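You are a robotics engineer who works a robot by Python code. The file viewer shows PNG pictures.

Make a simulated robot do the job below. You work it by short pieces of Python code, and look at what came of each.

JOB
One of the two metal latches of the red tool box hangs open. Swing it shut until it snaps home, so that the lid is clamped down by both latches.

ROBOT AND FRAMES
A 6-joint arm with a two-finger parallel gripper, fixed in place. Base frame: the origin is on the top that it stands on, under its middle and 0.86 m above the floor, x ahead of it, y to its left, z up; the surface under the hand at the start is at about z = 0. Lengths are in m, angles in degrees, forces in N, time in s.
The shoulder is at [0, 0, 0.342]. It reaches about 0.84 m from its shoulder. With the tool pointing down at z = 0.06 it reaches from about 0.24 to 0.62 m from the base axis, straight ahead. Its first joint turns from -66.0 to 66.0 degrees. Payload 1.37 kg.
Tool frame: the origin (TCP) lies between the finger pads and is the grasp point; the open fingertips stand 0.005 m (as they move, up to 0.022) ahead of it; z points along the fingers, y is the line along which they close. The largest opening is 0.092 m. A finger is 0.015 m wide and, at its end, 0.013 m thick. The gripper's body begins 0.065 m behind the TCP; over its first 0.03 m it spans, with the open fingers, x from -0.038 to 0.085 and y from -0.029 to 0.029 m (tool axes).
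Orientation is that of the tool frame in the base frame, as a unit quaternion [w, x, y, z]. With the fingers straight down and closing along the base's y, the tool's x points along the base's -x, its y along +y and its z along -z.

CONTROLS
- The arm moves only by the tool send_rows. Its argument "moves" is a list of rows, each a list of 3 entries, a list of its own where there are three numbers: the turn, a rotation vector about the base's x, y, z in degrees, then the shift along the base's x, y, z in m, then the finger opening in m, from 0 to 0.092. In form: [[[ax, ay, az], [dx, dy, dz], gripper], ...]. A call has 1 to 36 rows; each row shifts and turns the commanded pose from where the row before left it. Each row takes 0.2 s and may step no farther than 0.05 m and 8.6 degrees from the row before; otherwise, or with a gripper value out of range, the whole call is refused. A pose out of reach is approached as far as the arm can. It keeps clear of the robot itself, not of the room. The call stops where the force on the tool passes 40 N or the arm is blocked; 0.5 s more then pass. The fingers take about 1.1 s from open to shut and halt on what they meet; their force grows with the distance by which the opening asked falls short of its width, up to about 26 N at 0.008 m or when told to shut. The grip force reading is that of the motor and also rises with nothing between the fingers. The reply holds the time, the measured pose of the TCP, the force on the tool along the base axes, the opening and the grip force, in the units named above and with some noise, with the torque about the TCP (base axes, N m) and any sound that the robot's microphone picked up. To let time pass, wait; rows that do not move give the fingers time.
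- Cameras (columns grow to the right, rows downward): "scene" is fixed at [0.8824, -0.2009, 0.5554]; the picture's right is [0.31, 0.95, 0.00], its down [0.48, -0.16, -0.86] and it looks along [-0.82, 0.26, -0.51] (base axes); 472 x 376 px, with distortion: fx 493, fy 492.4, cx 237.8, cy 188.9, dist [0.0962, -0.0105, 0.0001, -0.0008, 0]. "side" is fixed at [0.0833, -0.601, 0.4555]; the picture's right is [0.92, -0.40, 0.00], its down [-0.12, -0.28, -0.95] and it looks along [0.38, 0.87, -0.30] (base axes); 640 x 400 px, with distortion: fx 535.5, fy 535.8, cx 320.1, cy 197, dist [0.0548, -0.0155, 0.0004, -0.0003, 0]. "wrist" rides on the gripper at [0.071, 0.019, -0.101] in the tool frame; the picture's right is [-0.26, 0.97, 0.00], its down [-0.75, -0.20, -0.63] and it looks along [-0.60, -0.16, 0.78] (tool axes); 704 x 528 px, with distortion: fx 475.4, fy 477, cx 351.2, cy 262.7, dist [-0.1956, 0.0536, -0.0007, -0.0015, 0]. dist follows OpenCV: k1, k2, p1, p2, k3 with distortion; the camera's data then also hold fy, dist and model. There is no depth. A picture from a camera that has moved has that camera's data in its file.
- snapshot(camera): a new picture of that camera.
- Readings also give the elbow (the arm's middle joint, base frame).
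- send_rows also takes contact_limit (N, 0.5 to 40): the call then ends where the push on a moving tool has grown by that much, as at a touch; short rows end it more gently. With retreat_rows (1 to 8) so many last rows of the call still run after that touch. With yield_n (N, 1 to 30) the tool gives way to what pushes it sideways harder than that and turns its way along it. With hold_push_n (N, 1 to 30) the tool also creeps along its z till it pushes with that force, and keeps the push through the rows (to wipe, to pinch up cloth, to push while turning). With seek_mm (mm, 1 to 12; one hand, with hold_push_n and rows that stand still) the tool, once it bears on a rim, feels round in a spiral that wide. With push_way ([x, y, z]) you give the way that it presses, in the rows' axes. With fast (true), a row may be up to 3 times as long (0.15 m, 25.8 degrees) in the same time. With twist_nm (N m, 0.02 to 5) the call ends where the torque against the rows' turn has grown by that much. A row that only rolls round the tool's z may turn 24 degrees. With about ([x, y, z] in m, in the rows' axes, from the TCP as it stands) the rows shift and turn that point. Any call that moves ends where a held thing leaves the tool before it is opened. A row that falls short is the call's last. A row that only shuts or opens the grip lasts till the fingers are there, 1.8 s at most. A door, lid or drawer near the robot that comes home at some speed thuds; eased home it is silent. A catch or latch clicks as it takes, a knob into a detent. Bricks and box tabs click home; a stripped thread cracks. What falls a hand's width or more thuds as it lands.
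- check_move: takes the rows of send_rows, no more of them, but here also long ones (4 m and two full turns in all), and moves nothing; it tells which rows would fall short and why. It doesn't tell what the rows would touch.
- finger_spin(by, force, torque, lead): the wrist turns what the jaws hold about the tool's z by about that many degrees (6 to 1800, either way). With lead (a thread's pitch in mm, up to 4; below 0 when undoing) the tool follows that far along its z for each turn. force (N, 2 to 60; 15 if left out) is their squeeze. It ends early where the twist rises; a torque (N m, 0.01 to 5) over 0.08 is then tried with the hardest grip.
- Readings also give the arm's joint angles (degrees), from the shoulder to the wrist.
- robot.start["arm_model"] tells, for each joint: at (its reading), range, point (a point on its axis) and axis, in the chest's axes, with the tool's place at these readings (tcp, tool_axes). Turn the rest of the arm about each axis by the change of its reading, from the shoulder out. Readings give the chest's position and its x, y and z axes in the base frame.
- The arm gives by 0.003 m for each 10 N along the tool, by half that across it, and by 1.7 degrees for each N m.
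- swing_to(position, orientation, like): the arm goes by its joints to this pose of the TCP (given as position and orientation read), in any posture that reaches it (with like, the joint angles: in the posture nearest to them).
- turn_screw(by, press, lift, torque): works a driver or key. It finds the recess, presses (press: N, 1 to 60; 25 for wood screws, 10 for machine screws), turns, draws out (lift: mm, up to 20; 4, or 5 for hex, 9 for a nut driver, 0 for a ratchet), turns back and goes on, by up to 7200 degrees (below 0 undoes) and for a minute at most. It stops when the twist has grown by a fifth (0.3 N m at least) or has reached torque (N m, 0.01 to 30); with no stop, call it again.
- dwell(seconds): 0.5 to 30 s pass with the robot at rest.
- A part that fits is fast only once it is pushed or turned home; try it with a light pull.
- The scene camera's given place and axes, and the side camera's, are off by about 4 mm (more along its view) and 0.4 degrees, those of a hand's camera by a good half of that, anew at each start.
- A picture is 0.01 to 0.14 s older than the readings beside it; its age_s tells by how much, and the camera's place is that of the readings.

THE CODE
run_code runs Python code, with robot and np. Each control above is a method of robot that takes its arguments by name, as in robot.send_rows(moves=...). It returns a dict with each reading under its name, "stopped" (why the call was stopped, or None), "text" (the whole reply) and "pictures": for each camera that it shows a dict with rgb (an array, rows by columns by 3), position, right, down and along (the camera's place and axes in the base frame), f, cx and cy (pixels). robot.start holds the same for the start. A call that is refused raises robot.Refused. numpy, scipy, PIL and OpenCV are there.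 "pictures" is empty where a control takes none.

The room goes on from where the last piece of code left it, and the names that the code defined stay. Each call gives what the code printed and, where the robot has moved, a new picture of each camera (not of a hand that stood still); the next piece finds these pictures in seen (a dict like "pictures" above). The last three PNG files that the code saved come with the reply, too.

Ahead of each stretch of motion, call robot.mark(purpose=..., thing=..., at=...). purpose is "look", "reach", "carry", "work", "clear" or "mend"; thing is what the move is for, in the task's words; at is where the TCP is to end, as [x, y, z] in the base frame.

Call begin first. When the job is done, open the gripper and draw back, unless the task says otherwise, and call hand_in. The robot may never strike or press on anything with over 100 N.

Request:
begin()

```text
The code runs in /workdir/runs/start0.
t: 0.0
position: [0.4051, 0.0275, 0.2905]
orientation: [0.0, 0.0, 1.0, 0.0]
ft_force: [-0.5, 0.7, -0.1]
ft_torque: [-0.02, -0.01, 0.01]
grip_width: 0.092
grasp_force: 0.0
joint angles: [-3.8, 24.8, 0.0, 108.2, 0.0, 47.0, 3.8]
elbow: [0.1756, 0.0131, 0.6568]
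chest position: [-0.0019, 0.0001, 0.3415]
chest axes: [[1.0, 0.0, 0.0], [0.0, 1.0, 0.0], [0.0, 0.0, 1.0]]
at 0 s; pictures: scene, wrist, side
```

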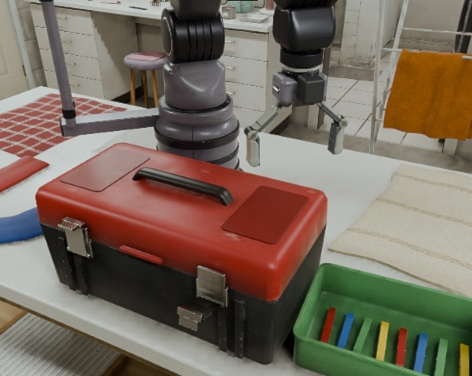

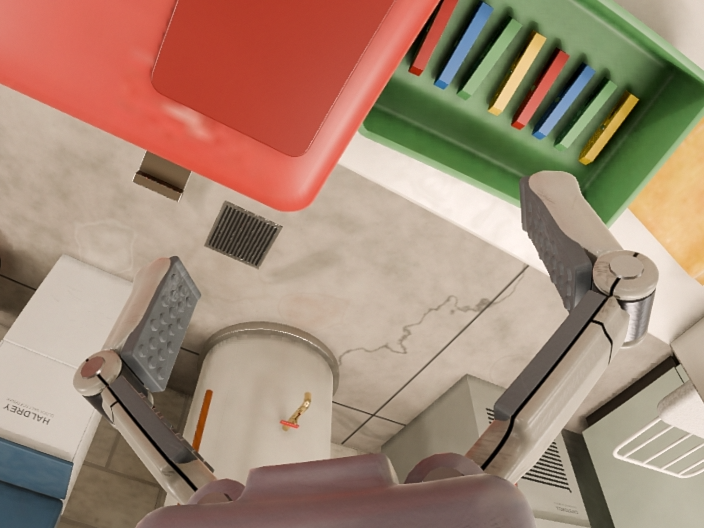

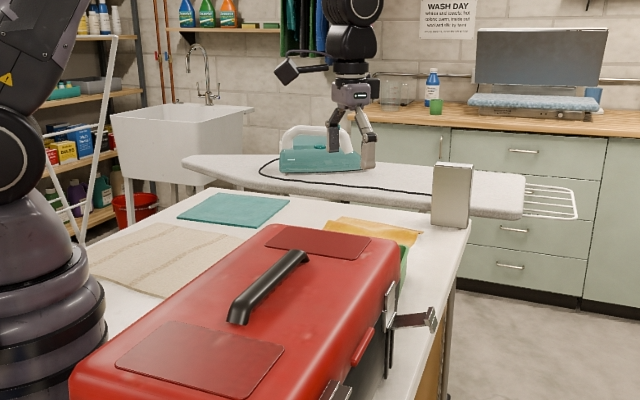

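```python
from PIL import Image
import cv2
print(robot.start.keys())
print(robot.start['arm_model'])
P=robot.start['pictures']
for k,v in P.items():
    print(k,{a:(b if a!='rgb' else b.shape) for a,b in v.items()})
def crop(p,box,s,name):
    im=Image.fromarray(p['rgb']).crop(box)
    im=im.resize((im.width*s,im.height*s),Image.BICUBIC); im.save(name)
crop(P['scene'],(30,190,270,376),5,'a.png')
crop(P['side'],(300,260,460,400),7,'b.png')
crop(P['wrist'],(100,110,240,230),7,'c.png')
```

```text
dict_keys(['stopped', 'text', 't', 'position', 'orientation', 'ft_force', 'ft_torque', 'grip_width', 'grasp_force', 'joint angles', 'elbow', 'chest position', 'chest axes', 'pictures', 'arm_model'])
{'at': [-3.84, 24.8, 0.0, 108.17, 0.0, 47.03, 3.85], 'range': [[-64.0, 64.0], [-84.0, 118.0], [0.0, 0.0], [2.0, 147.0], [-164.0, 164.0], [-115.0, 115.0], [-172.0, 172.0]], 'point': [[0.0, 0.0, -0.122], [0.0, 0.0, 0.0], [0.045, 0.003, 0.0976], [0.1776, 0.0119, 0.3126], [0.2641, 0.0177, 0.2735], [0.4039, 0.0271, 0.1429], [0.4039, 0.0271, 0.0749]], 'axis': [[0.0, 0.0, -1.0], [-0.067, 0.9977, 0.0], [0.0, 0.0, 0.0], [-0.067, 0.9977, 0.0], [0.7301, 0.0491, -0.6816], [-0.0671, 0.9977, 0.0], [0.0, 0.0, -1.0]], 'slides': [False, False, False, False, False, False, False], 'tcp': [0.4039, 0.0271, -0.0511], 'tool_axes': [[-1.0, 0.0, 0.0], [0.0, 1.0, 0.0], [0.0, 0.0, -1.0]]}
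scene {'position': array([ 0.8824, -0.2009,  0.5554]), 'right': array([0.307 , 0.9517, 0.    ]), 'down': array([ 0.481 , -0.1551, -0.8629]), 'along': array([-0.8212,  0.2649, -0.5054]), 'f': 493.0, 'cx': 237.8, 'cy': 188.9, 'fy': 492.4, 'dist': array([ 0.0962, -0.0105,  0.0001, -0.0008,  0.    ]), 'model': 'radial', 'age_s': 0.091, 'rgb': (376, 472, 3)}
wrist {'position': array([0.3317, 0.0467, 0.3924]), 'right': array([ 2.627e-01,  9.649e-01, -5.000e-04]), 'down': array([ 0.7539, -0.2049,  0.6242]), 'along': array([ 0.6021, -0.1644, -0.7813]), 'f': 475.4, 'cx': 351.2, 'cy': 262.7, 'fy': 477.0, 'dist': array([-0.1956,  0.0536, -0.0007, -0.0015,  0.    ]), 'model': 'radial', 'age_s': 0.042, 'rgb': (528, 704, 3)}
side {'position': array([ 0.0833, -0.601 ,  0.4555]), 'right': array([ 0.9182, -0.3962,  0.    ]), 'down': array([-0.1206, -0.2794, -0.9526]), 'along': array([ 0.3774,  0.8746, -0.3043]), 'f': 535.5, 'cx': 320.1, 'cy': 197.0, 'fy': 535.8, 'dist': array([ 0.0548, -0.0155,  0.0004, -0.0003,  0.    ]), 'model': 'radial', 'age_s': 0.085, 'rgb': (400, 640, 3)}
at 0 s; pictures: a.png, b.png, c.png
```

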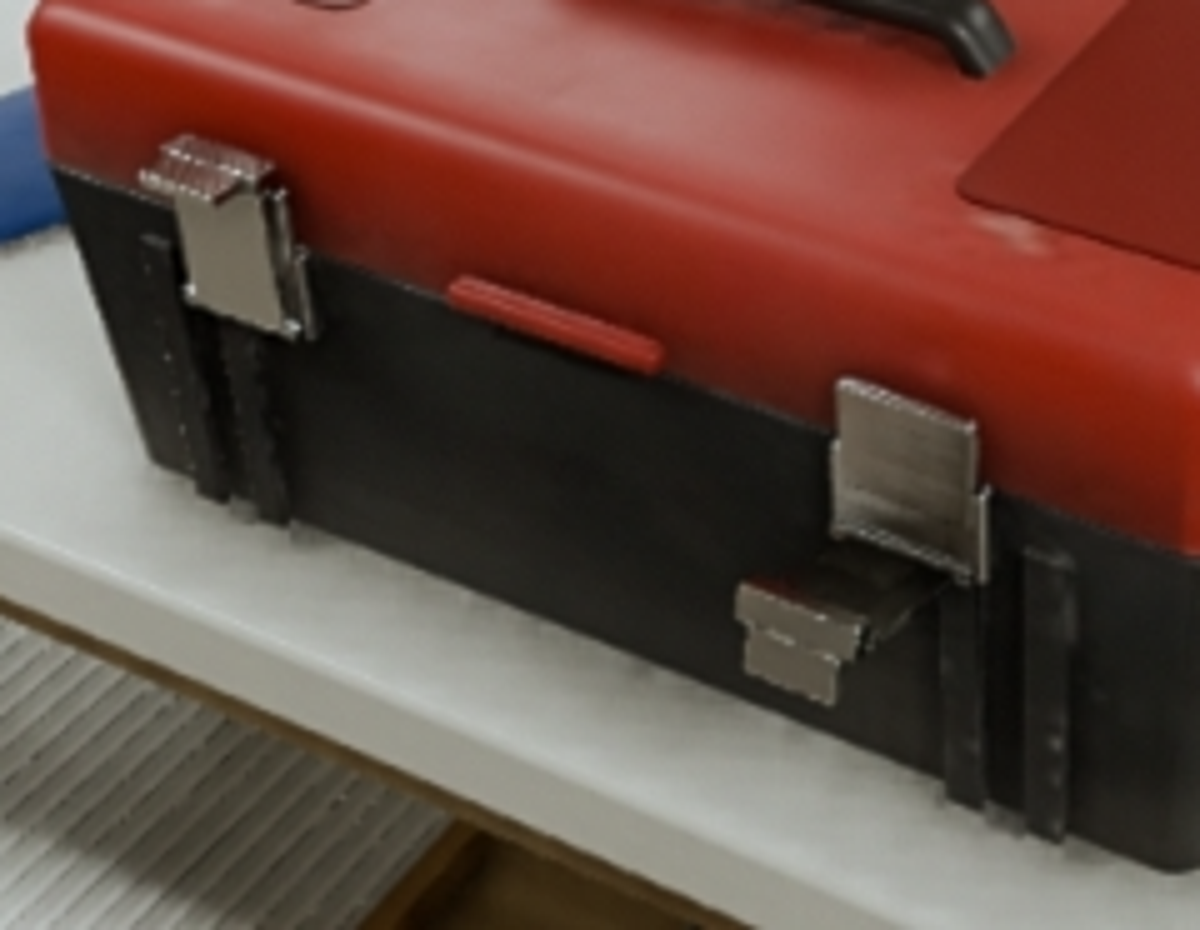

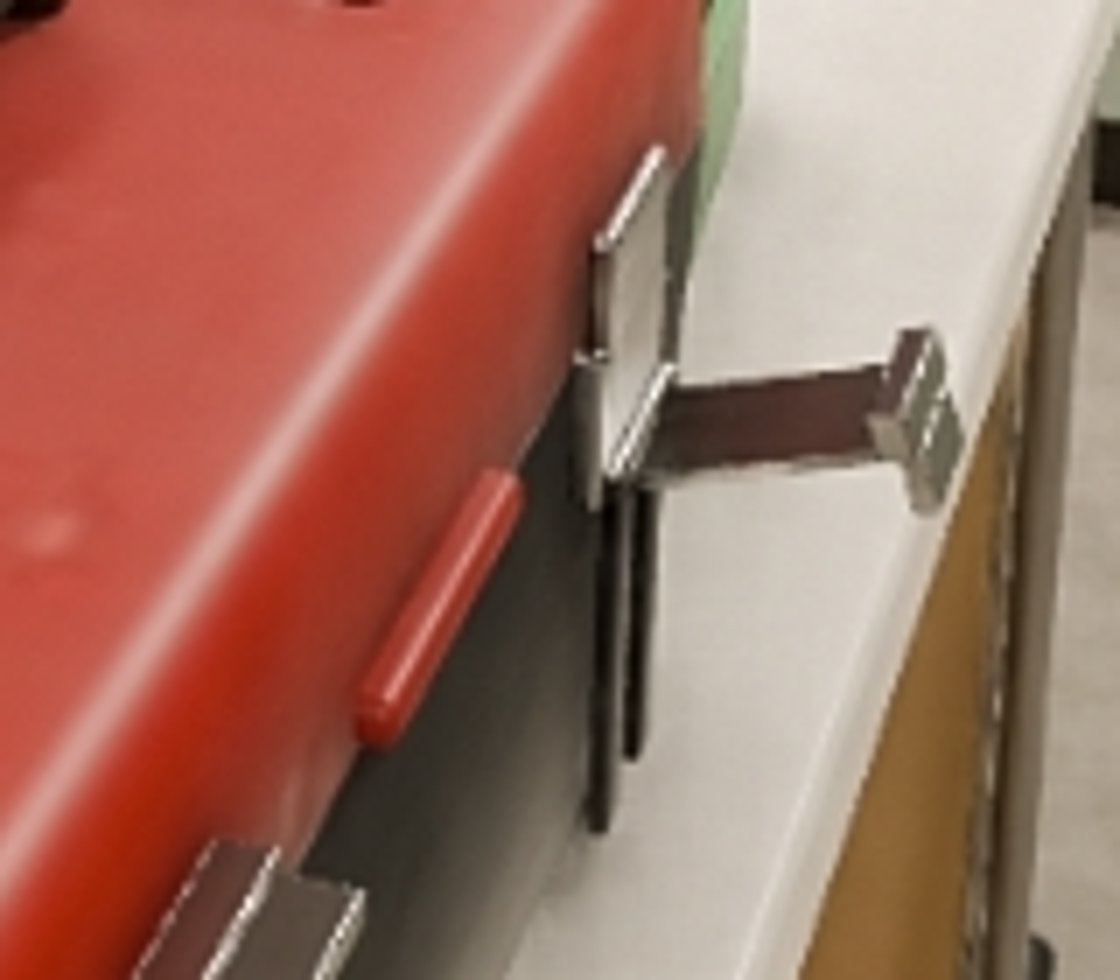

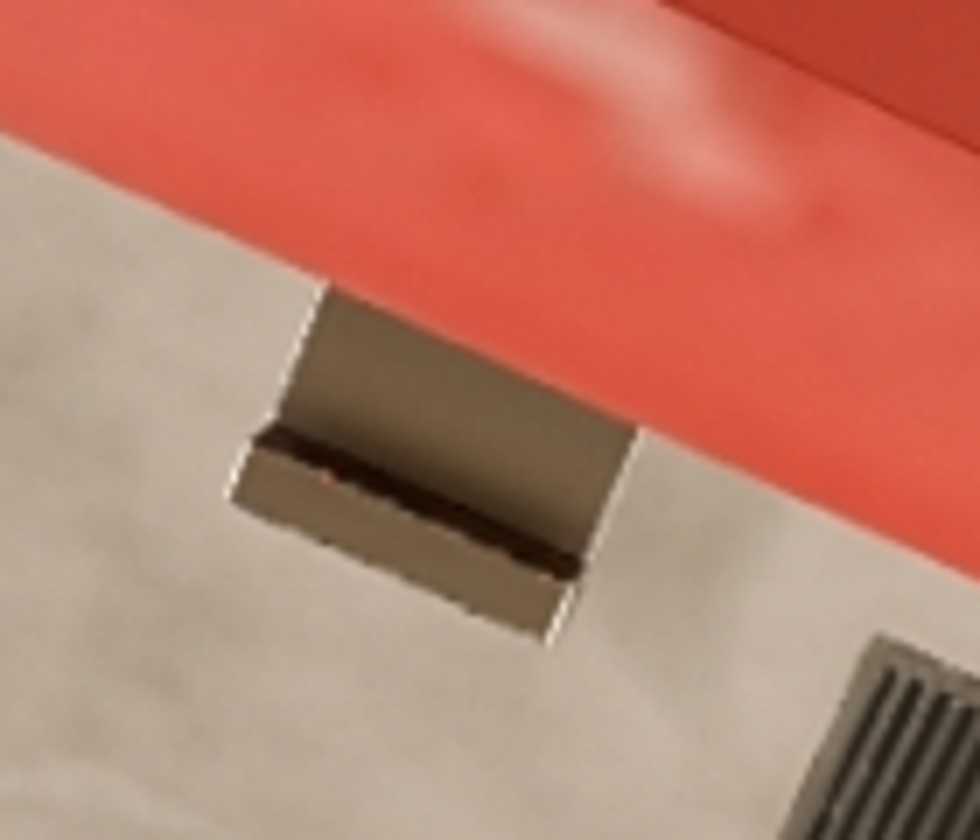

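```python
avg={}
for cam in ['scene','side','wrist']:
    ims=[]
    for i in range(6):
        r=robot.snapshot(camera=cam)
        ims.append(r['pictures'][cam]['rgb'].astype(float))
    avg[cam]=dict(r['pictures'][cam]); avg[cam]['rgb']=np.mean(ims,0).round().astype(np.uint8)
def crop(p,box,s,name,g=1.0):
    a=(255*(p['rgb']/255.)**g).astype(np.uint8)
    im=Image.fromarray(a).crop(box)
    im=im.resize((im.width*s,im.height*s),Image.BICUBIC); im.save(name)
crop(avg['scene'],(165,255,245,340),12,'a.png',0.7)
crop(avg['side'],(370,270,450,350),12,'b.png',0.8)
crop(avg['scene'],(45,205,105,270),14,'c.png',0.7)
print(r['text'])
```

```text
taken
at 0 s; pictures: a.png, b.png, c.png
```

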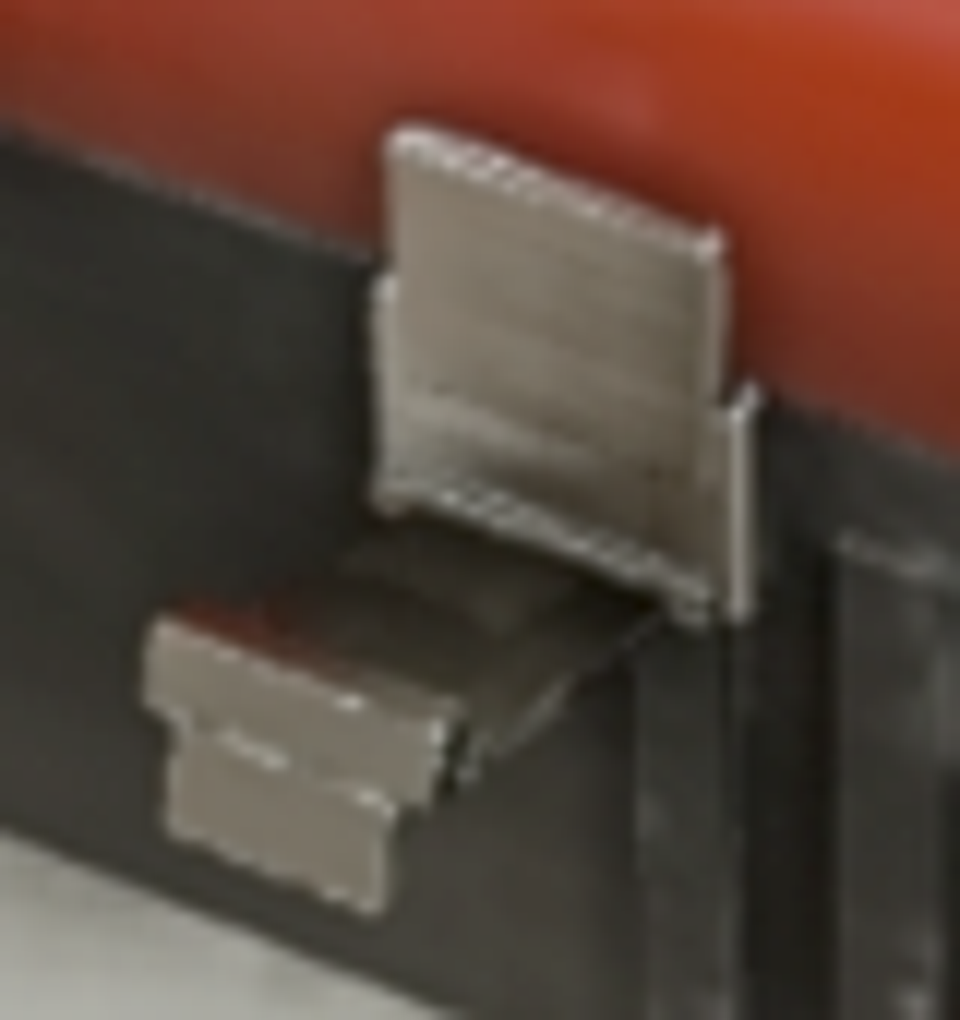

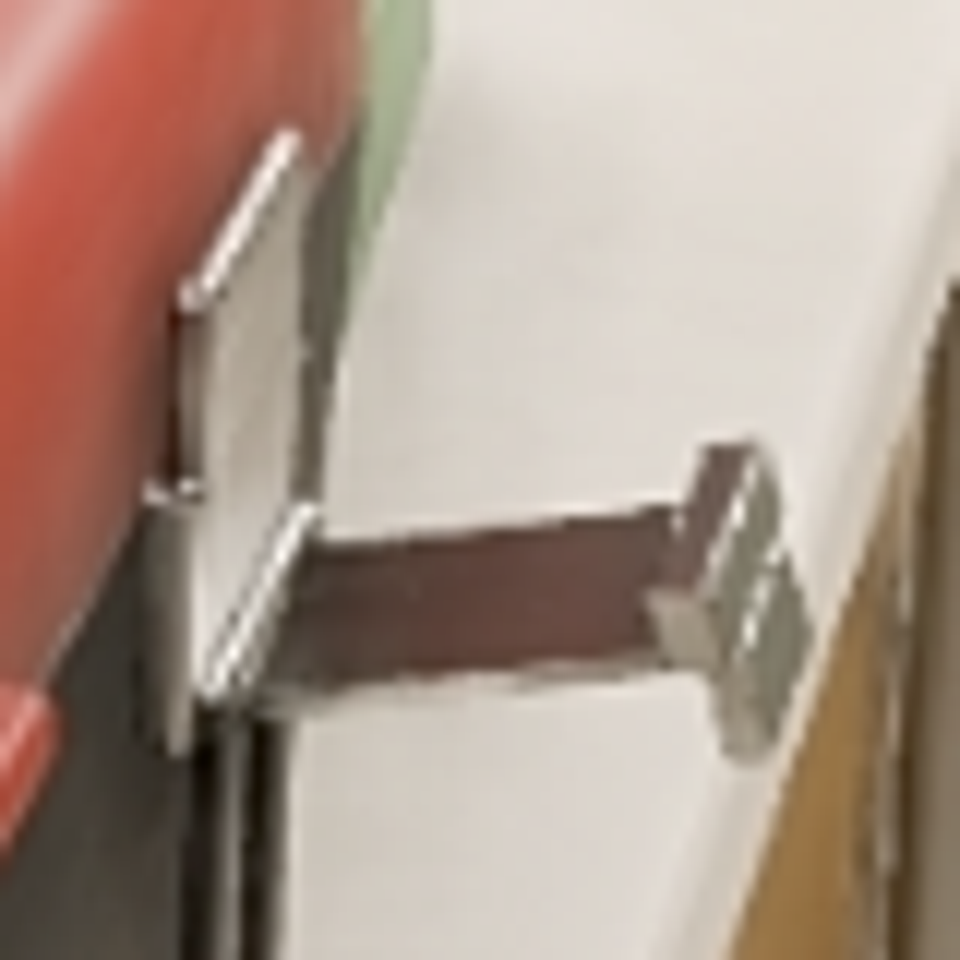

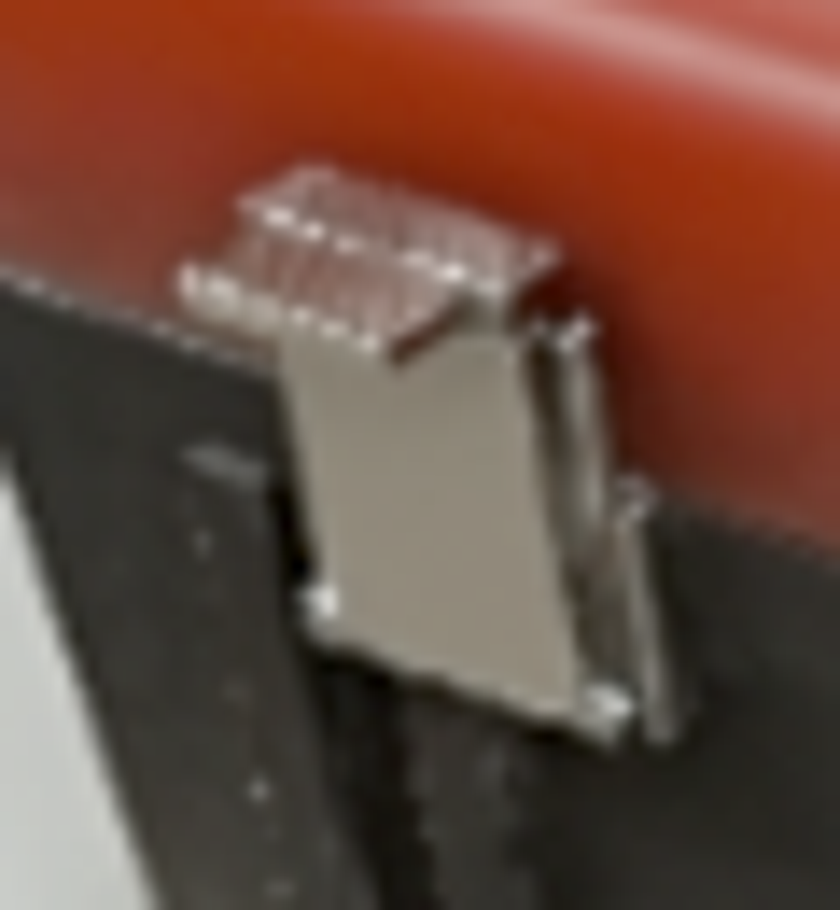

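```python
np.set_printoptions(precision=4,suppress=True)
def K(p): return np.array([[p['f'],0,p['cx']],[0,p['fy'],p['cy']],[0,0,1.]])
def Rm(p): return np.array([p['right'],p['down'],p['along']])
def ray(p,uv):
    n=cv2.undistortPoints(np.array([[uv]],float),K(p),np.array(p['dist']))[0,0]
    d=Rm(p).T@np.array([n[0],n[1],1]); return np.array(p['position']),d/np.linalg.norm(d)
def proj(p,X):
    X=np.atleast_2d(np.array(X,float)); c=(X-p['position'])@Rm(p).T
    return cv2.projectPoints(c,np.zeros(3),np.zeros(3),K(p),np.array(p['dist']))[0][:,0]
def tri(obs):
    A=np.zeros((3,3));b=np.zeros(3);rs=[]
    for p,uv in obs:
        o,d=ray(p,uv);M=np.eye(3)-np.outer(d,d);A+=M;b+=M@o;rs.append((o,M))
    X=np.linalg.solve(A,b); return X,np.array([np.linalg.norm(M@(X-o)) for o,M in rs])
def onz(p,uv,z):
    o,d=ray(p,uv); return o+d*(z-o[2])/d[2]
sc=lambda x,y:(avg['scene'],(165+x/12-.5,255+y/12-.5))
sd=lambda x,y:(avg['side'],(370+x/12-.5,270+y/12-.5))
wr=lambda x,y:(avg['wrist'],(100+x/7-.5,110+y/7-.5))
sc2=lambda x,y:(avg['scene'],(45+x/14-.5,205+y/14-.5))
sd2=lambda x,y:(avg['side'],(300+x/7-.5,260+y/7-.5))
sc3=lambda x,y:(avg['scene'],(30+x/5-.5,190+y/5-.5))
pts={'keeper top -y':[sc(398,142),sd(197,295)],'keeper top +y':[sc(710,245),sd(292,138)],
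'hinge -y':[sc(392,490),sd(222,695)],'hinge +y':[sc(695,605),sd(312,520)],
'hook outer top -y':[sc(158,625),sd(700,598),wr(230,497)],'hook outer top +y':[sc(442,728),sd(755,442),wr(550,643)],
'hook inner top -y':[sd(650,598),wr(253,440)],'hook inner top +y':[sd(703,445),wr(578,583)],
'tab bot -y':[sc(170,830),sd(760,760)],'tab bot +y':[sc(378,915),sd(812,635)],
'base top -y':[sc(380,290),sd(180,495)],
'closed tab +y':[sc2(388,348),sd2(360,892)],'closed hook outer +y':[sc2(500,288),sd2(275,850)],'closed hook inner +y':[sc2(555,248),sd2(215,842)],
'rib1 bottom':[sc3(965,805),sd2(603,828)],'rib2 bottom':[sc3(1045,838),sd2(637,756)],
}
T={}
for k,v in pts.items():
    T[k],e=tri(v); print(k,T[k],e)
for uv in [(150,460),(300,525),(940,795),(1170,868)]:
    print(onz(*sc3(*uv),0))
for uv in [(0,535),(900,915)]:
    print('table edge',onz(*sc3(*uv),0))
# lid top pad corners
print(tri([(avg['scene'],(221,227.5)),(avg['side'],(356,260)),(avg['wrist'],(150,86))]))
print(tri([(avg['scene'],(275,243.5)),(avg['side'],(372,238)),(avg['wrist'],(302,159))]))
```

```text
keeper top -y [ 0.3884 -0.096   0.145 ] [0.0003 0.0003]
keeper top +y [ 0.4153 -0.069   0.145 ] [0. 0.]
hinge -y [ 0.3917 -0.0991  0.0998] [0.0007 0.0007]
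hinge +y [ 0.4188 -0.0719  0.0994] [0.0008 0.0008]
hook outer top -y [ 0.4298 -0.1313  0.1225] [0.0012 0.0038 0.004 ]
hook outer top +y [ 0.453  -0.1075  0.1229] [0.0009 0.0042 0.0043]
hook inner top -y [ 0.4269 -0.1265  0.1202] [0.0033 0.0033]
hook inner top +y [ 0.4498 -0.1025  0.1203] [0.0037 0.0037]
tab bot -y [ 0.4345 -0.1326  0.1009] [0.001 0.001]
tab bot +y [ 0.4529 -0.1152  0.1012] [0.0009 0.0009]
base top -y [ 0.3863 -0.0982  0.1236] [0.0006 0.0006]
closed tab +y [ 0.266  -0.2454  0.1539] [0.0002 0.0002]
closed hook outer +y [ 0.2594 -0.2344  0.1545] [0.0002 0.0002]
closed hook inner +y [ 0.2533 -0.2291  0.1541] [0.0005 0.0005]
rib1 bottom [ 0.4085 -0.0704  0.0036] [0.0004 0.0004]
rib2 bottom [ 0.4263 -0.0526  0.0033] [0.0001 0.0001]
[ 0.1798 -0.2865  0.    ]
[ 0.2282 -0.2416  0.    ]
[ 0.4001 -0.0757  0.    ]
[ 0.4439 -0.0221  0.    ]
table edge [ 0.2021 -0.3312  0.    ]
table edge [ 0.4359 -0.0969  0.    ]
(array([ 0.3673, -0.0587,  0.1813]), array([0.0022, 0.003 , 0.0028]))
(array([ 0.4214, -0.0031,  0.1816]), array([0.0015, 0.0039, 0.0039]))
at 0 s; pictures: none, as the robot has not moved
```

```python
from scipy.spatial.transform import Rotation as Ro
from scipy.optimize import least_squares
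for k in avg: avg[k]['name']=k
def adj(p,d):
    q=dict(p); R=Rm(p); Rn=Ro.from_rotvec(d[3:]).as_matrix()@R
    q['position']=np.array(p['position'])+R.T@d[:3]; q['right'],q['down'],q['along']=Rn; return q
names=['scene','side','wrist']
sig=np.array([[.003,.003,.005]+[np.radians(.3)]*3]*2+[[.0015,.0015,.0025]+[np.radians(.17)]*3])
def bundle(pts,fixed={}):
    keys=list(pts)
    X0=np.array([tri(pts[k])[0] for k in keys])
    def res(v):
        D=v[:18].reshape(3,6);X=v[18:].reshape(-1,3);r=[(D/sig).ravel()]
        for k,x in zip(keys,X):
            for p,uv in pts[k]:
                r.append((proj(adj(p,D[names.index(p['name'])]),x)[0]-uv)/(1.2 if p['name']=='wrist' else .7))
            if k in fixed: r.append((x-fixed[k][0])/fixed[k][1])
        return np.concatenate(r)
    s=least_squares(res,np.r_[np.zeros(18),X0.ravel()],loss='soft_l1',x_scale=.003)
    return s.x[:18].reshape(3,6),dict(zip(keys,s.x[18:].reshape(-1,3))),s
D,X,s=bundle(pts)
print(D,s.cost)
u=np.array([1,1,0])/2**.5;n=np.array([1,-1,0])/2**.5;ez=np.array([0,0,1.])
H=(X['hinge -y']+X['hinge +y'])/2
print(H)
for k in X: print(k,X[k],np.array([n,u,ez])@(X[k]-H))
def Rtool(t):
    t=np.radians(t); z=-n*np.sin(t)-ez*np.cos(t); x=-n*np.cos(t)+ez*np.sin(t)
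    return Ro.from_matrix(np.array([x,np.cross(z,x),z]).T)
def rot(r): q=r['orientation']; return Ro.from_quat([q[1],q[2],q[3],q[0]])
p0=np.array(robot.start['position']);R0=rot(robot.start)
for t in [30,35,40,45]:
    R=Rtool(t); z=R.as_matrix()[:,2]
    W=[H+n*.08+ez*.05-z*.022,H+n*.075-ez*.012-z*.022,H+n*.05-ez*.018-z*.022,H+n*.012+ez*.04-z*.022]
    rows=[[list((R*R0.inv()).as_rotvec(degrees=True)),list(W[0]-p0),0]]+[[[0,0,0],list(b-a),0] for a,b in zip(W,W[1:])]
    print(t,robot.check_move(moves=rows)['text'])
crop(avg['scene'],(230,90,360,180),8,'a.png',0.7)
crop(avg['side'],(310,80,400,180),9,'b.png',0.8)
print(proj(avg['scene'],[p0+[0,.046,-.005],p0+[0,-.046,-.005]]),proj(avg['side'],[p0+[0,.046,-.005],p0+[0,-.046,-.005]]),proj(avg['wrist'],[p0+[0,.046,-.005],p0+[0,-.046,-.005]]))
```

```text
[[ 0.0007  0.0004 -0.0003  0.0029  0.0001  0.0016]
 [ 0.0016 -0.0012 -0.0002 -0.0022 -0.0074 -0.001 ]
 [-0.0002 -0.0005 -0.0004 -0.0006  0.0003 -0.0001]] 3.3216168346761035
[ 0.4118 -0.0865  0.1018]
keeper top -y [ 0.3949 -0.0968  0.147 ] [-0.0046 -0.0192  0.0451]
keeper top +y [ 0.4219 -0.0702  0.1473] [-0.0043  0.0187  0.0454]
hinge -y [ 0.3982 -0.0999  0.1019] [-0.0001 -0.0191  0.    ]
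hinge +y [ 0.4254 -0.0731  0.1018] [ 0.0001  0.0191 -0.    ]
hook outer top -y [ 0.433  -0.1321  0.1229] [ 0.0472 -0.0172  0.021 ]
hook outer top +y [ 0.4563 -0.1084  0.1233] [0.047  0.016  0.0215]
hook inner top -y [ 0.4294 -0.128   0.1211] [ 0.0418 -0.0169  0.0193]
hook inner top +y [ 0.4526 -0.1041  0.1211] [0.0413 0.0164 0.0192]
tab bot -y [ 0.4408 -0.1334  0.103 ] [ 0.0537 -0.0126  0.0011]
tab bot +y [ 0.4592 -0.1161  0.1035] [0.0545 0.0126 0.0017]
base top -y [ 0.3928 -0.099   0.1256] [-0.0046 -0.0223  0.0238]
closed tab +y [ 0.2718 -0.2449  0.1543] [ 0.013  -0.211   0.0525]
closed hook outer +y [ 0.2653 -0.2339  0.155 ] [ 0.0007 -0.2079  0.0531]
closed hook inner +y [ 0.2592 -0.2286  0.1544] [-0.0074 -0.2084  0.0526]
rib1 bottom [ 0.4149 -0.0716  0.0062] [-0.0083  0.0128 -0.0957]
rib2 bottom [ 0.4327 -0.054   0.0061] [-0.0082  0.0378 -0.0958]
30 every row is in reach
35 every row is in reach
40 every row is in reach
45 every row is in reach
[[332.1302 156.6374]
 [260.9379 167.5689]] [[339.9235 151.1188]
 [370.8741 165.889 ]] [[520.1766 199.2763]
 [204.1729 269.3287]]
at 0 s; pictures: scene, wrist, side, a.png, b.png
```

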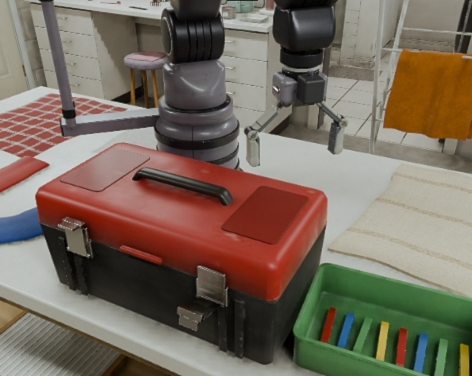

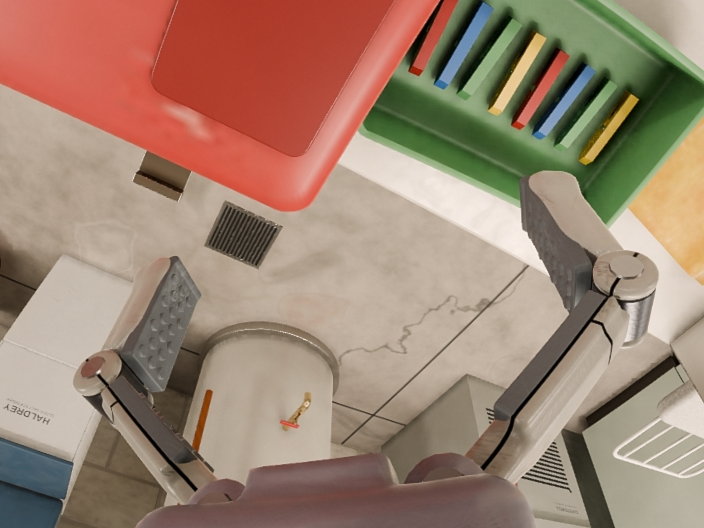

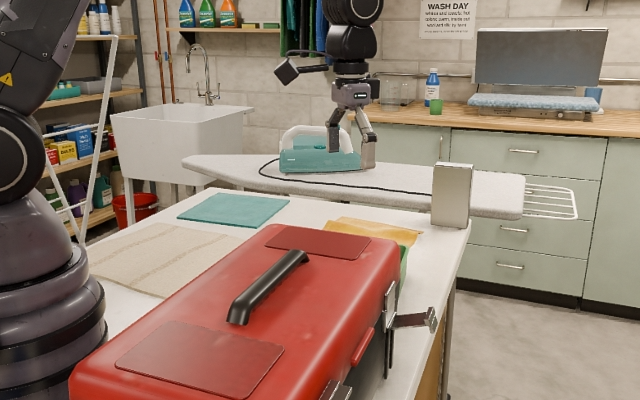

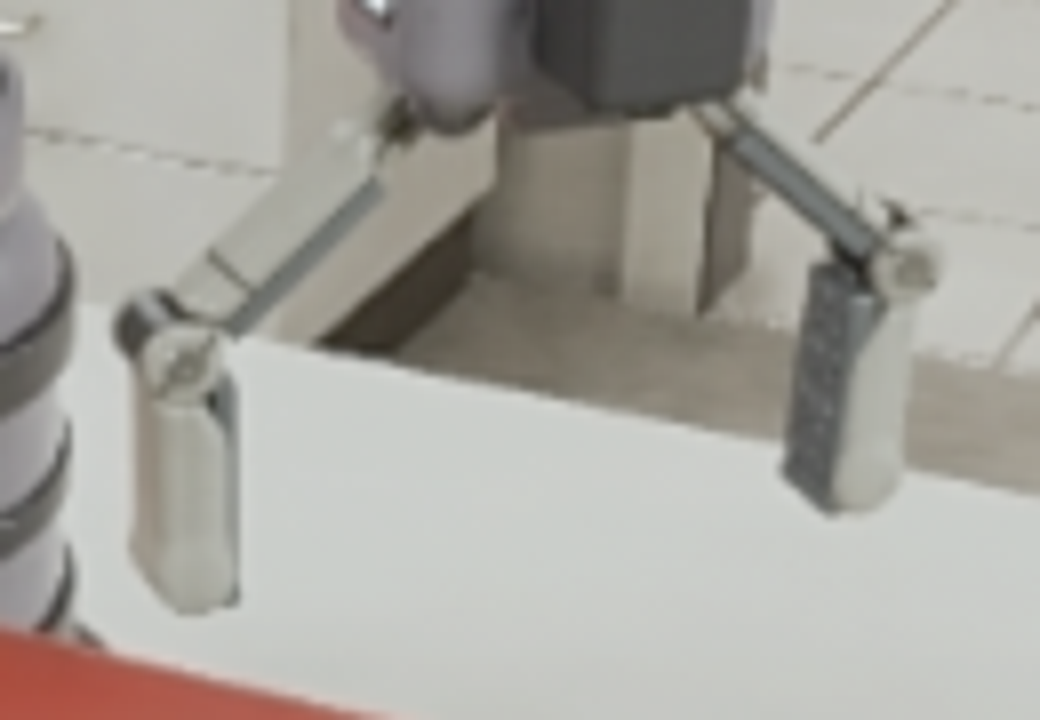

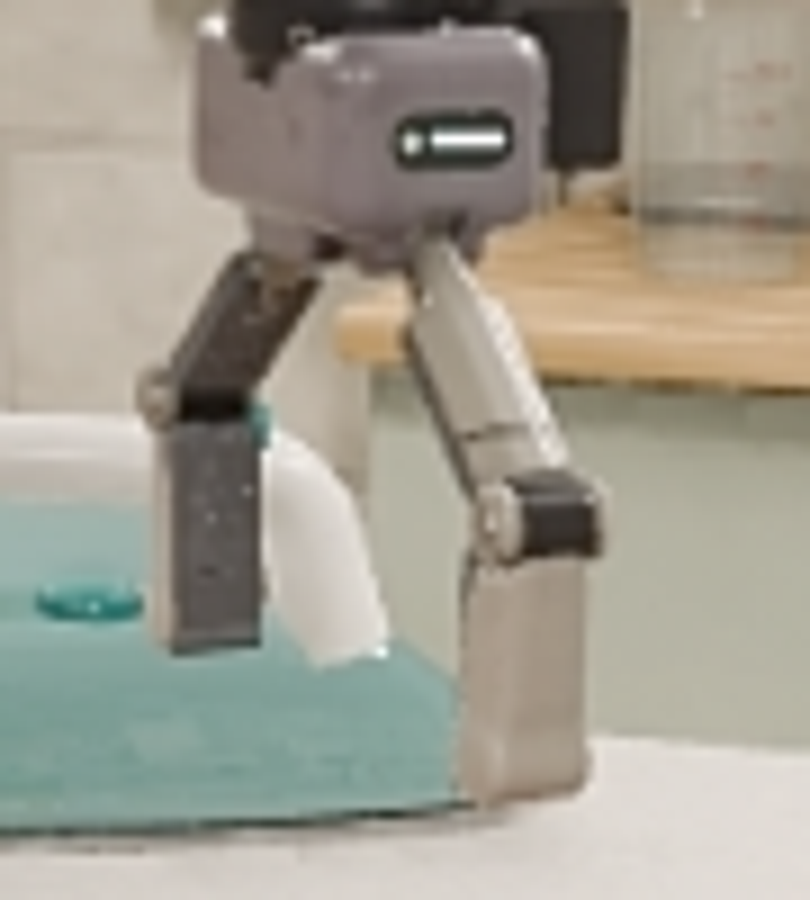

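```python
sc4=lambda x,y:(avg['scene'],(230+x/8-.5,90+y/8-.5))
sd4=lambda x,y:(avg['side'],(310+x/9-.5,80+y/9-.5))
pts['f+y+x']=[sc4(832,514),sd4(260,647),(avg['wrist'],(522,222))]
pts['f+y-x']=[sc4(783,472),sd4(174,656),(avg['wrist'],(520,179))]
pts['f-y+x']=[sc4(238,603),(avg['wrist'],(201,293))]
pts['f-y-x']=[sd4(458,790),(avg['wrist'],(178,256))]
fixed={'f+y+x':(p0+[.0075,.046,-.005],.0015),'f+y-x':(p0+[-.0075,.046,-.005],.0015),'f-y+x':(p0+[.0075,-.046,-.005],.0015),'f-y-x':(p0+[-.0075,-.046,-.005],.0015)}
D,X,s=bundle(pts,fixed)
print(D,s.cost)
H=(X['hinge -y']+X['hinge +y'])/2
print(H)
for k in X: print(k,X[k],np.array([n,u,ez])@(X[k]-H), X[k]-p0 if k in fixed else '')
```

```text
[[ 0.0017  0.0021  0.0012  0.0067 -0.0018 -0.0001]
 [ 0.0017 -0.0004 -0.0006 -0.0011 -0.0087 -0.0013]
 [ 0.0014 -0.001   0.003  -0.0005 -0.0007  0.0001]] 7.797426023201322
[ 0.4141 -0.0851  0.0984]
keeper top -y [ 0.3973 -0.0953  0.1437] [-0.0047 -0.0191  0.0453] 
keeper top +y [ 0.4244 -0.0688  0.1441] [-0.0043  0.0188  0.0457] 
hinge -y [ 0.4005 -0.0984  0.0984] [-0.0002 -0.0191 -0.    ] 
hinge +y [ 0.4277 -0.0717  0.0984] [0.0002 0.0191 0.    ] 
hook outer top -y [ 0.4353 -0.1308  0.1197] [ 0.0473 -0.0173  0.0213] 
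hook outer top +y [ 0.4587 -0.1071  0.1202] [0.0471 0.0159 0.0217] 
hook inner top -y [ 0.4318 -0.1268  0.1179] [ 0.042  -0.017   0.0195] 
hook inner top +y [ 0.455  -0.1029  0.1179] [0.0415 0.0163 0.0194] 
tab bot -y [ 0.4431 -0.1321  0.0997] [ 0.0538 -0.0127  0.0013] 
tab bot +y [ 0.4616 -0.115   0.1004] [0.0547 0.0125 0.002 ] 
base top -y [ 0.3951 -0.0974  0.1223] [-0.0047 -0.0222  0.0239] 
closed tab +y [ 0.2737 -0.2429  0.1505] [ 0.0123 -0.2109  0.0521] 
closed hook outer +y [ 0.2671 -0.2319  0.1511] [-0.0001 -0.2078  0.0527] 
closed hook inner +y [ 0.261  -0.2265  0.1506] [-0.0082 -0.2083  0.0522] 
rib1 bottom [ 0.4172 -0.0702  0.0023] [-0.0083  0.0126 -0.0961] 
rib2 bottom [ 0.435  -0.0527  0.0023] [-0.0081  0.0377 -0.0962] 
f+y+x [0.412  0.0741 0.2854] [-0.114   0.1111  0.187 ] [ 0.0069  0.0466 -0.0051]
f+y-x [0.3979 0.074  0.2861] [-0.124   0.101   0.1876] [-0.0072  0.0465 -0.0044]
f-y+x [ 0.4122 -0.0202  0.286 ] [-0.0472  0.0445  0.1876] [ 0.0071 -0.0477 -0.0045]
f-y-x [ 0.3977 -0.0203  0.286 ] [-0.0574  0.0342  0.1876] [-0.0074 -0.0478 -0.0045]
at 0 s; pictures: none, as the robot has not moved
```

```python
B=np.array([n,u,ez])
TILT=40;R1=Rtool(TILT);xt,yt,zt=R1.as_matrix().T
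TIP=.021
p1=H+n*.080+ez*.030-zt*TIP
c=H+n*.095+ez*.17
N=14
ss=np.linspace(0,1,N+1);ss=ss*ss*(3-2*ss)
path=[(1-s)**2*p0+2*s*(1-s)*c+s*s*p1 for s in ss]
rv=(R1*R0.inv()).as_rotvec(degrees=True)
rows=[[list(rv*(ss[i+1]-ss[i])),list(path[i+1]-path[i]),0.0] for i in range(N)]
ck=robot.check_move(moves=rows)['text'];print(ck)
for q in path: print(B@(q-H))
if 'every row' in ck:
    robot.mark(purpose='reach',thing='open metal latch of the red tool box',at=[float(v) for v in p1])
    r=robot.send_rows(moves=rows);print(r['text'],p1)
    cmd=p1.copy()
```

```text
every row is in reach
[-0.086   0.0732  0.1921]
[-0.0807  0.0711  0.1914]
[-0.0665  0.0653  0.1893]
[-0.0458  0.057   0.1854]
[-0.0214  0.0471  0.1793]
[0.0041 0.0368 0.1705]
[0.0282 0.0269 0.1589]
[0.0494 0.0183 0.1445]
[0.0664 0.0113 0.1279]
[0.0789 0.0062 0.1097]
[0.0869 0.0029 0.0912]
[0.0913 0.001  0.0739]
[0.0931 0.0002 0.0595]
[0.0935 0.     0.0497]
[0.0935 0.     0.0461]
t: 3.3
position: [0.4784, -0.1516, 0.1454]
orientation: [-0.315, 0.359, 0.869, 0.127]
ft_force: [-0.8, 0.1, 0.5]
ft_torque: [0.0, 0.0, -0.02]
grip_width: 0.0
grasp_force: 20.9
joint angles: [22.8, 75.3, 0.0, 43.6, 13.9, 98.7, 19.5]
elbow: [0.3287, -0.1368, 0.4059]
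joints allow a turn about the tool's z of: [150.0, -190.0]
chest position: [-0.0019, 0.0001, 0.3415]
chest axes: [[1.0, 0.0, 0.0], [0.0, 1.0, 0.0], [0.0, 0.0, 1.0]] [ 0.4802 -0.1512  0.1445]
at 3 s; pictures: scene, wrist, side
```

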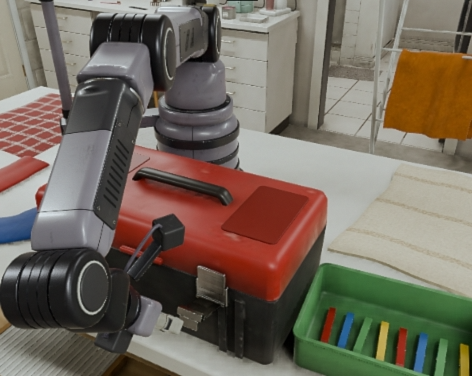

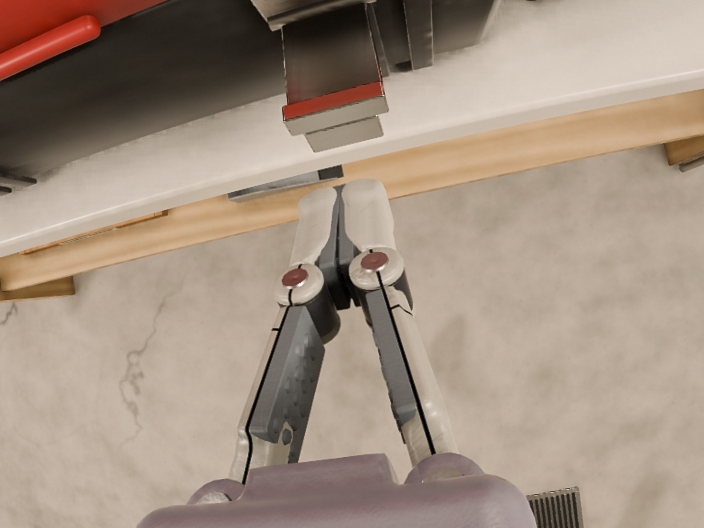

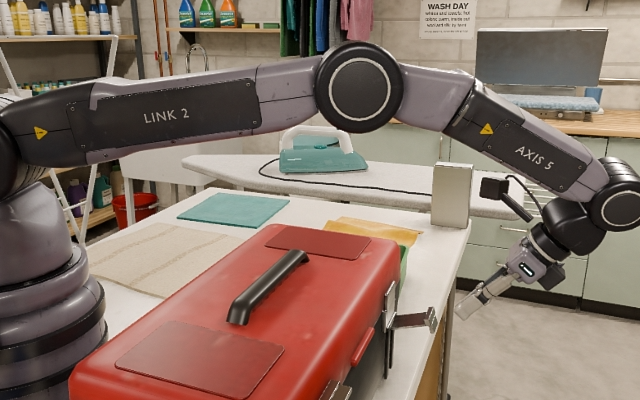

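```python
from PIL import ImageDraw
def overlay(p,box,s,name,Ps,g=.8):
    a=(255*(p['rgb']/255.)**g).astype(np.uint8)
    im=Image.fromarray(a).crop(box); im=im.resize((im.width*s,im.height*s),Image.BICUBIC)
    d=ImageDraw.Draw(im)
    for q in proj(p,Ps):
        x=(q[0]+.5-box[0])*s;y=(q[1]+.5-box[1])*s
        d.ellipse([x-3,y-3,x+3,y+3],fill=(0,255,0))
    im.save(name)
pm=np.array(r['position']);Rn=rot(r).as_matrix()
print((rot(r)*R1.inv()).as_rotvec(degrees=True))
F=[pm+Rn@np.array([a,b,c]) for a in(-.0075,.0075) for b in (0,-.013) for c in (.021,)]
Ps=[X[k] for k in list(X)[:10]]+F
overlay(adj(seen['side'],D[1]),(375,260,525,360),8,'a.png',Ps)
overlay(adj(seen['wrist'],D[2]),(240,0,440,300),4,'b.png',Ps)
overlay(adj(seen['scene'],D[0]),(140,255,240,350),9,'c.png',Ps)
```

```text
[-0.4179  0.0227  0.2206]
at 3 s; pictures: a.png, b.png, c.png
```

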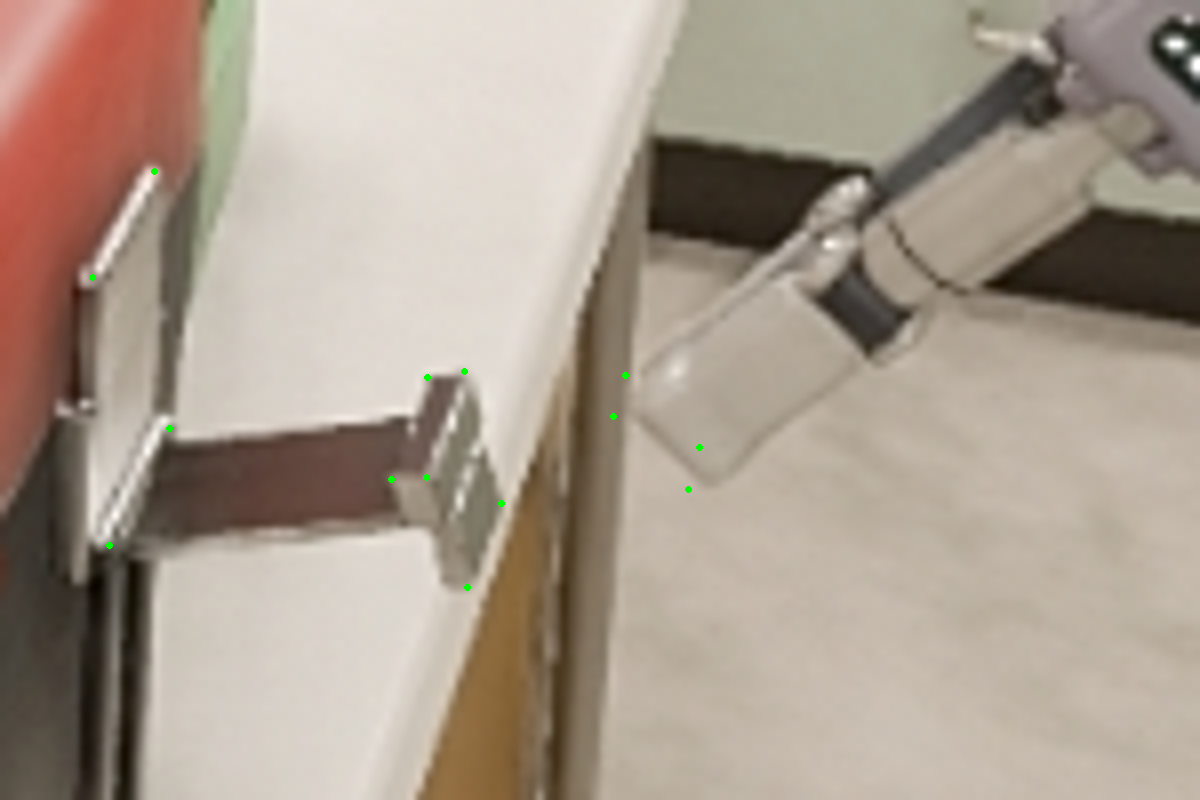

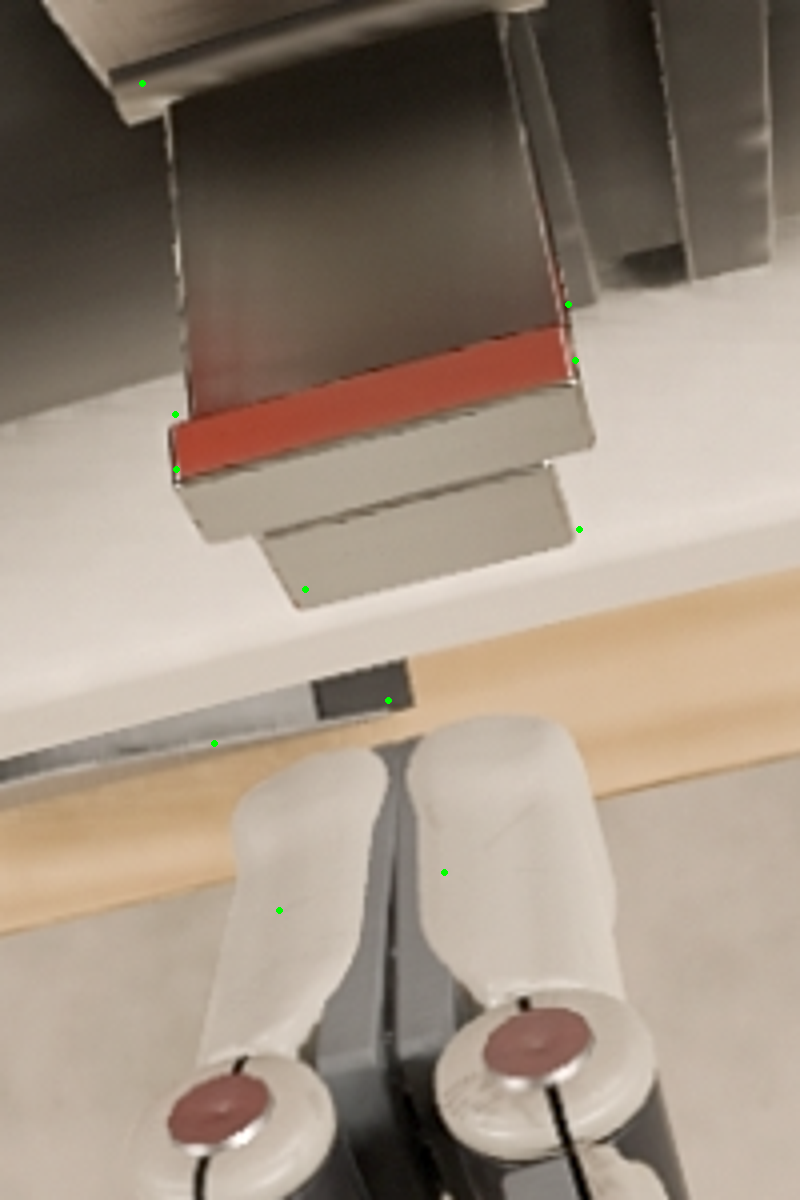

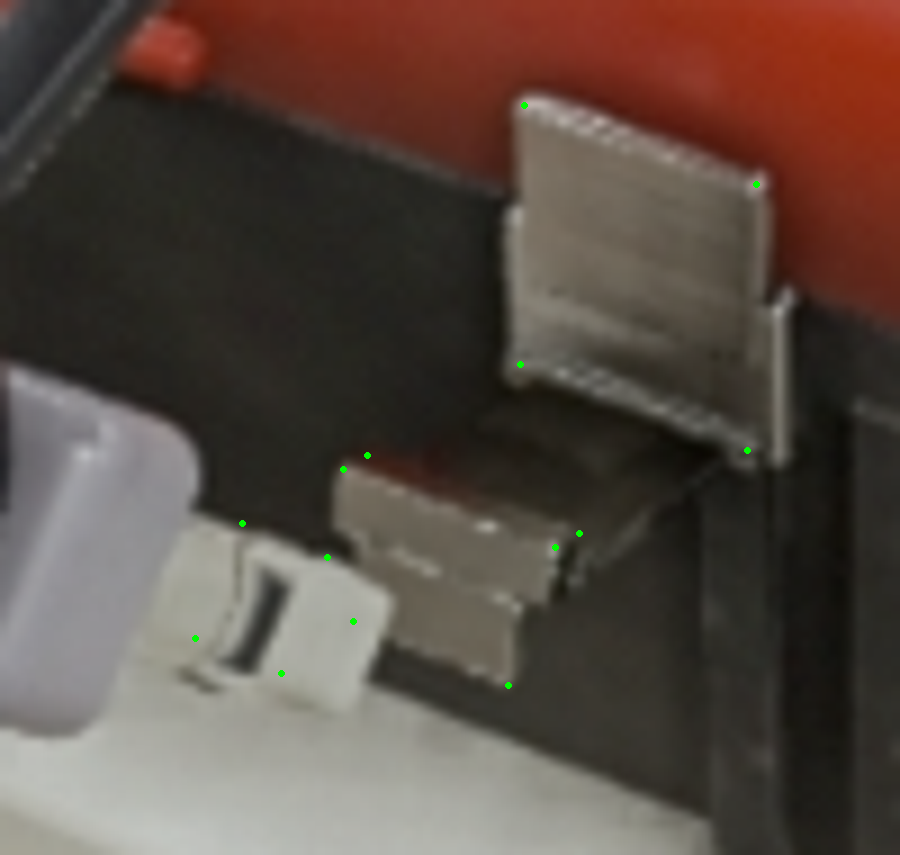

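```python
H2=H+n*.001
off=.0075*xt+.010*zt      # contact point on the fingers' upper side
def C(a,rad=.054): a=np.radians(a); return H2+rad*(np.cos(a)*n+np.sin(a)*ez)
cur=(np.array(r['position'])*2+cmd)/3
pa=C(1.5)-off-.005*xt
cc=pa-zt*.024
ss=np.linspace(0,1,7);ss=ss*ss*(3-2*ss)
path=[(1-s)**2*cur+2*s*(1-s)*cc+s*s*pa for s in ss]
def mk(path): return [[[0,0,0],[float(v) for v in b-a],0.0] for a,b in zip(path,path[1:])]
for q in path: print(B@(q+.0075*xt+.019*zt-H2))
robot.mark(purpose='reach',thing='open metal latch of the red tool box',at=[float(v) for v in pa])
r=robot.send_rows(moves=mk(path));print(r['text'],pa)
overlay(adj(r['pictures']['side'],D[1]),(375,260,525,360),6,'a.png',[C(1.5)]) if 'side' in r['pictures'] else None
if not r['stopped'] and np.linalg.norm(r['ft_force'])<4:
    arc=[pa]+[C(a)-off for a in np.linspace(0,60,13)]
    robot.mark(purpose='work',thing='open metal latch of the red tool box',at=[float(v) for v in C(76,.052)-off])
    r=robot.send_rows(moves=mk(arc),contact_limit=10);print(r['text'],arc[-1])
    cmd=arc[-1]
    print(B@(np.array(r['position'])+off-H2))
    if 'side' in r['pictures']: overlay(adj(r['pictures']['side'],D[1]),(365,240,485,350),8,'b.png',[C(60)])
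```

```text
[ 0.0739 -0.0011  0.0369]
[ 0.0729 -0.0009  0.0329]
[ 0.0699 -0.0006  0.0234]
[ 0.0652 -0.0003  0.0119]
[ 0.0594 -0.0001  0.0014]
[ 0.0543 -0.     -0.0059]
[ 0.052   0.     -0.0087]
t: 4.9
position: [0.4635, -0.1354, 0.0989]
orientation: [-0.315, 0.359, 0.869, 0.127]
ft_force: [1.0, -0.5, -0.1]
ft_torque: [-0.02, -0.01, 0.0]
grip_width: 0.0
grasp_force: 21.2
joint angles: [21.9, 76.2, 0.0, 51.9, 14.3, 89.4, 17.9]
elbow: [0.3283, -0.1348, 0.3976]
joints allow a turn about the tool's z of: [150.0, -190.0]
chest position: [-0.0019, 0.0001, 0.3415]
chest axes: [[1.0, 0.0, 0.0], [0.0, 1.0, 0.0], [0.0, 0.0, 1.0]] [ 0.4643 -0.1352  0.0995]
t: 8.0
position: [0.4433, -0.1136, 0.1482]
orientation: [-0.315, 0.358, 0.87, 0.128]
ft_force: [-0.1, -0.1, -0.5]
ft_torque: [0.02, 0.0, 0.03]
grip_width: 0.0
grasp_force: 21.0
joint angles: [20.7, 65.5, 0.0, 66.6, 15.0, 85.4, 17.8]
elbow: [0.3158, -0.1203, 0.4621]
joints allow a turn about the tool's z of: [150.0, -190.0]
chest position: [-0.0019, 0.0001, 0.3415]
chest axes: [[1.0, 0.0, 0.0], [0.0, 1.0, 0.0], [0.0, 0.0, 1.0]] [ 0.4425 -0.1135  0.148 ]
[0.0277 0.0005 0.0469]
at 8 s; pictures: scene, wrist, side
```

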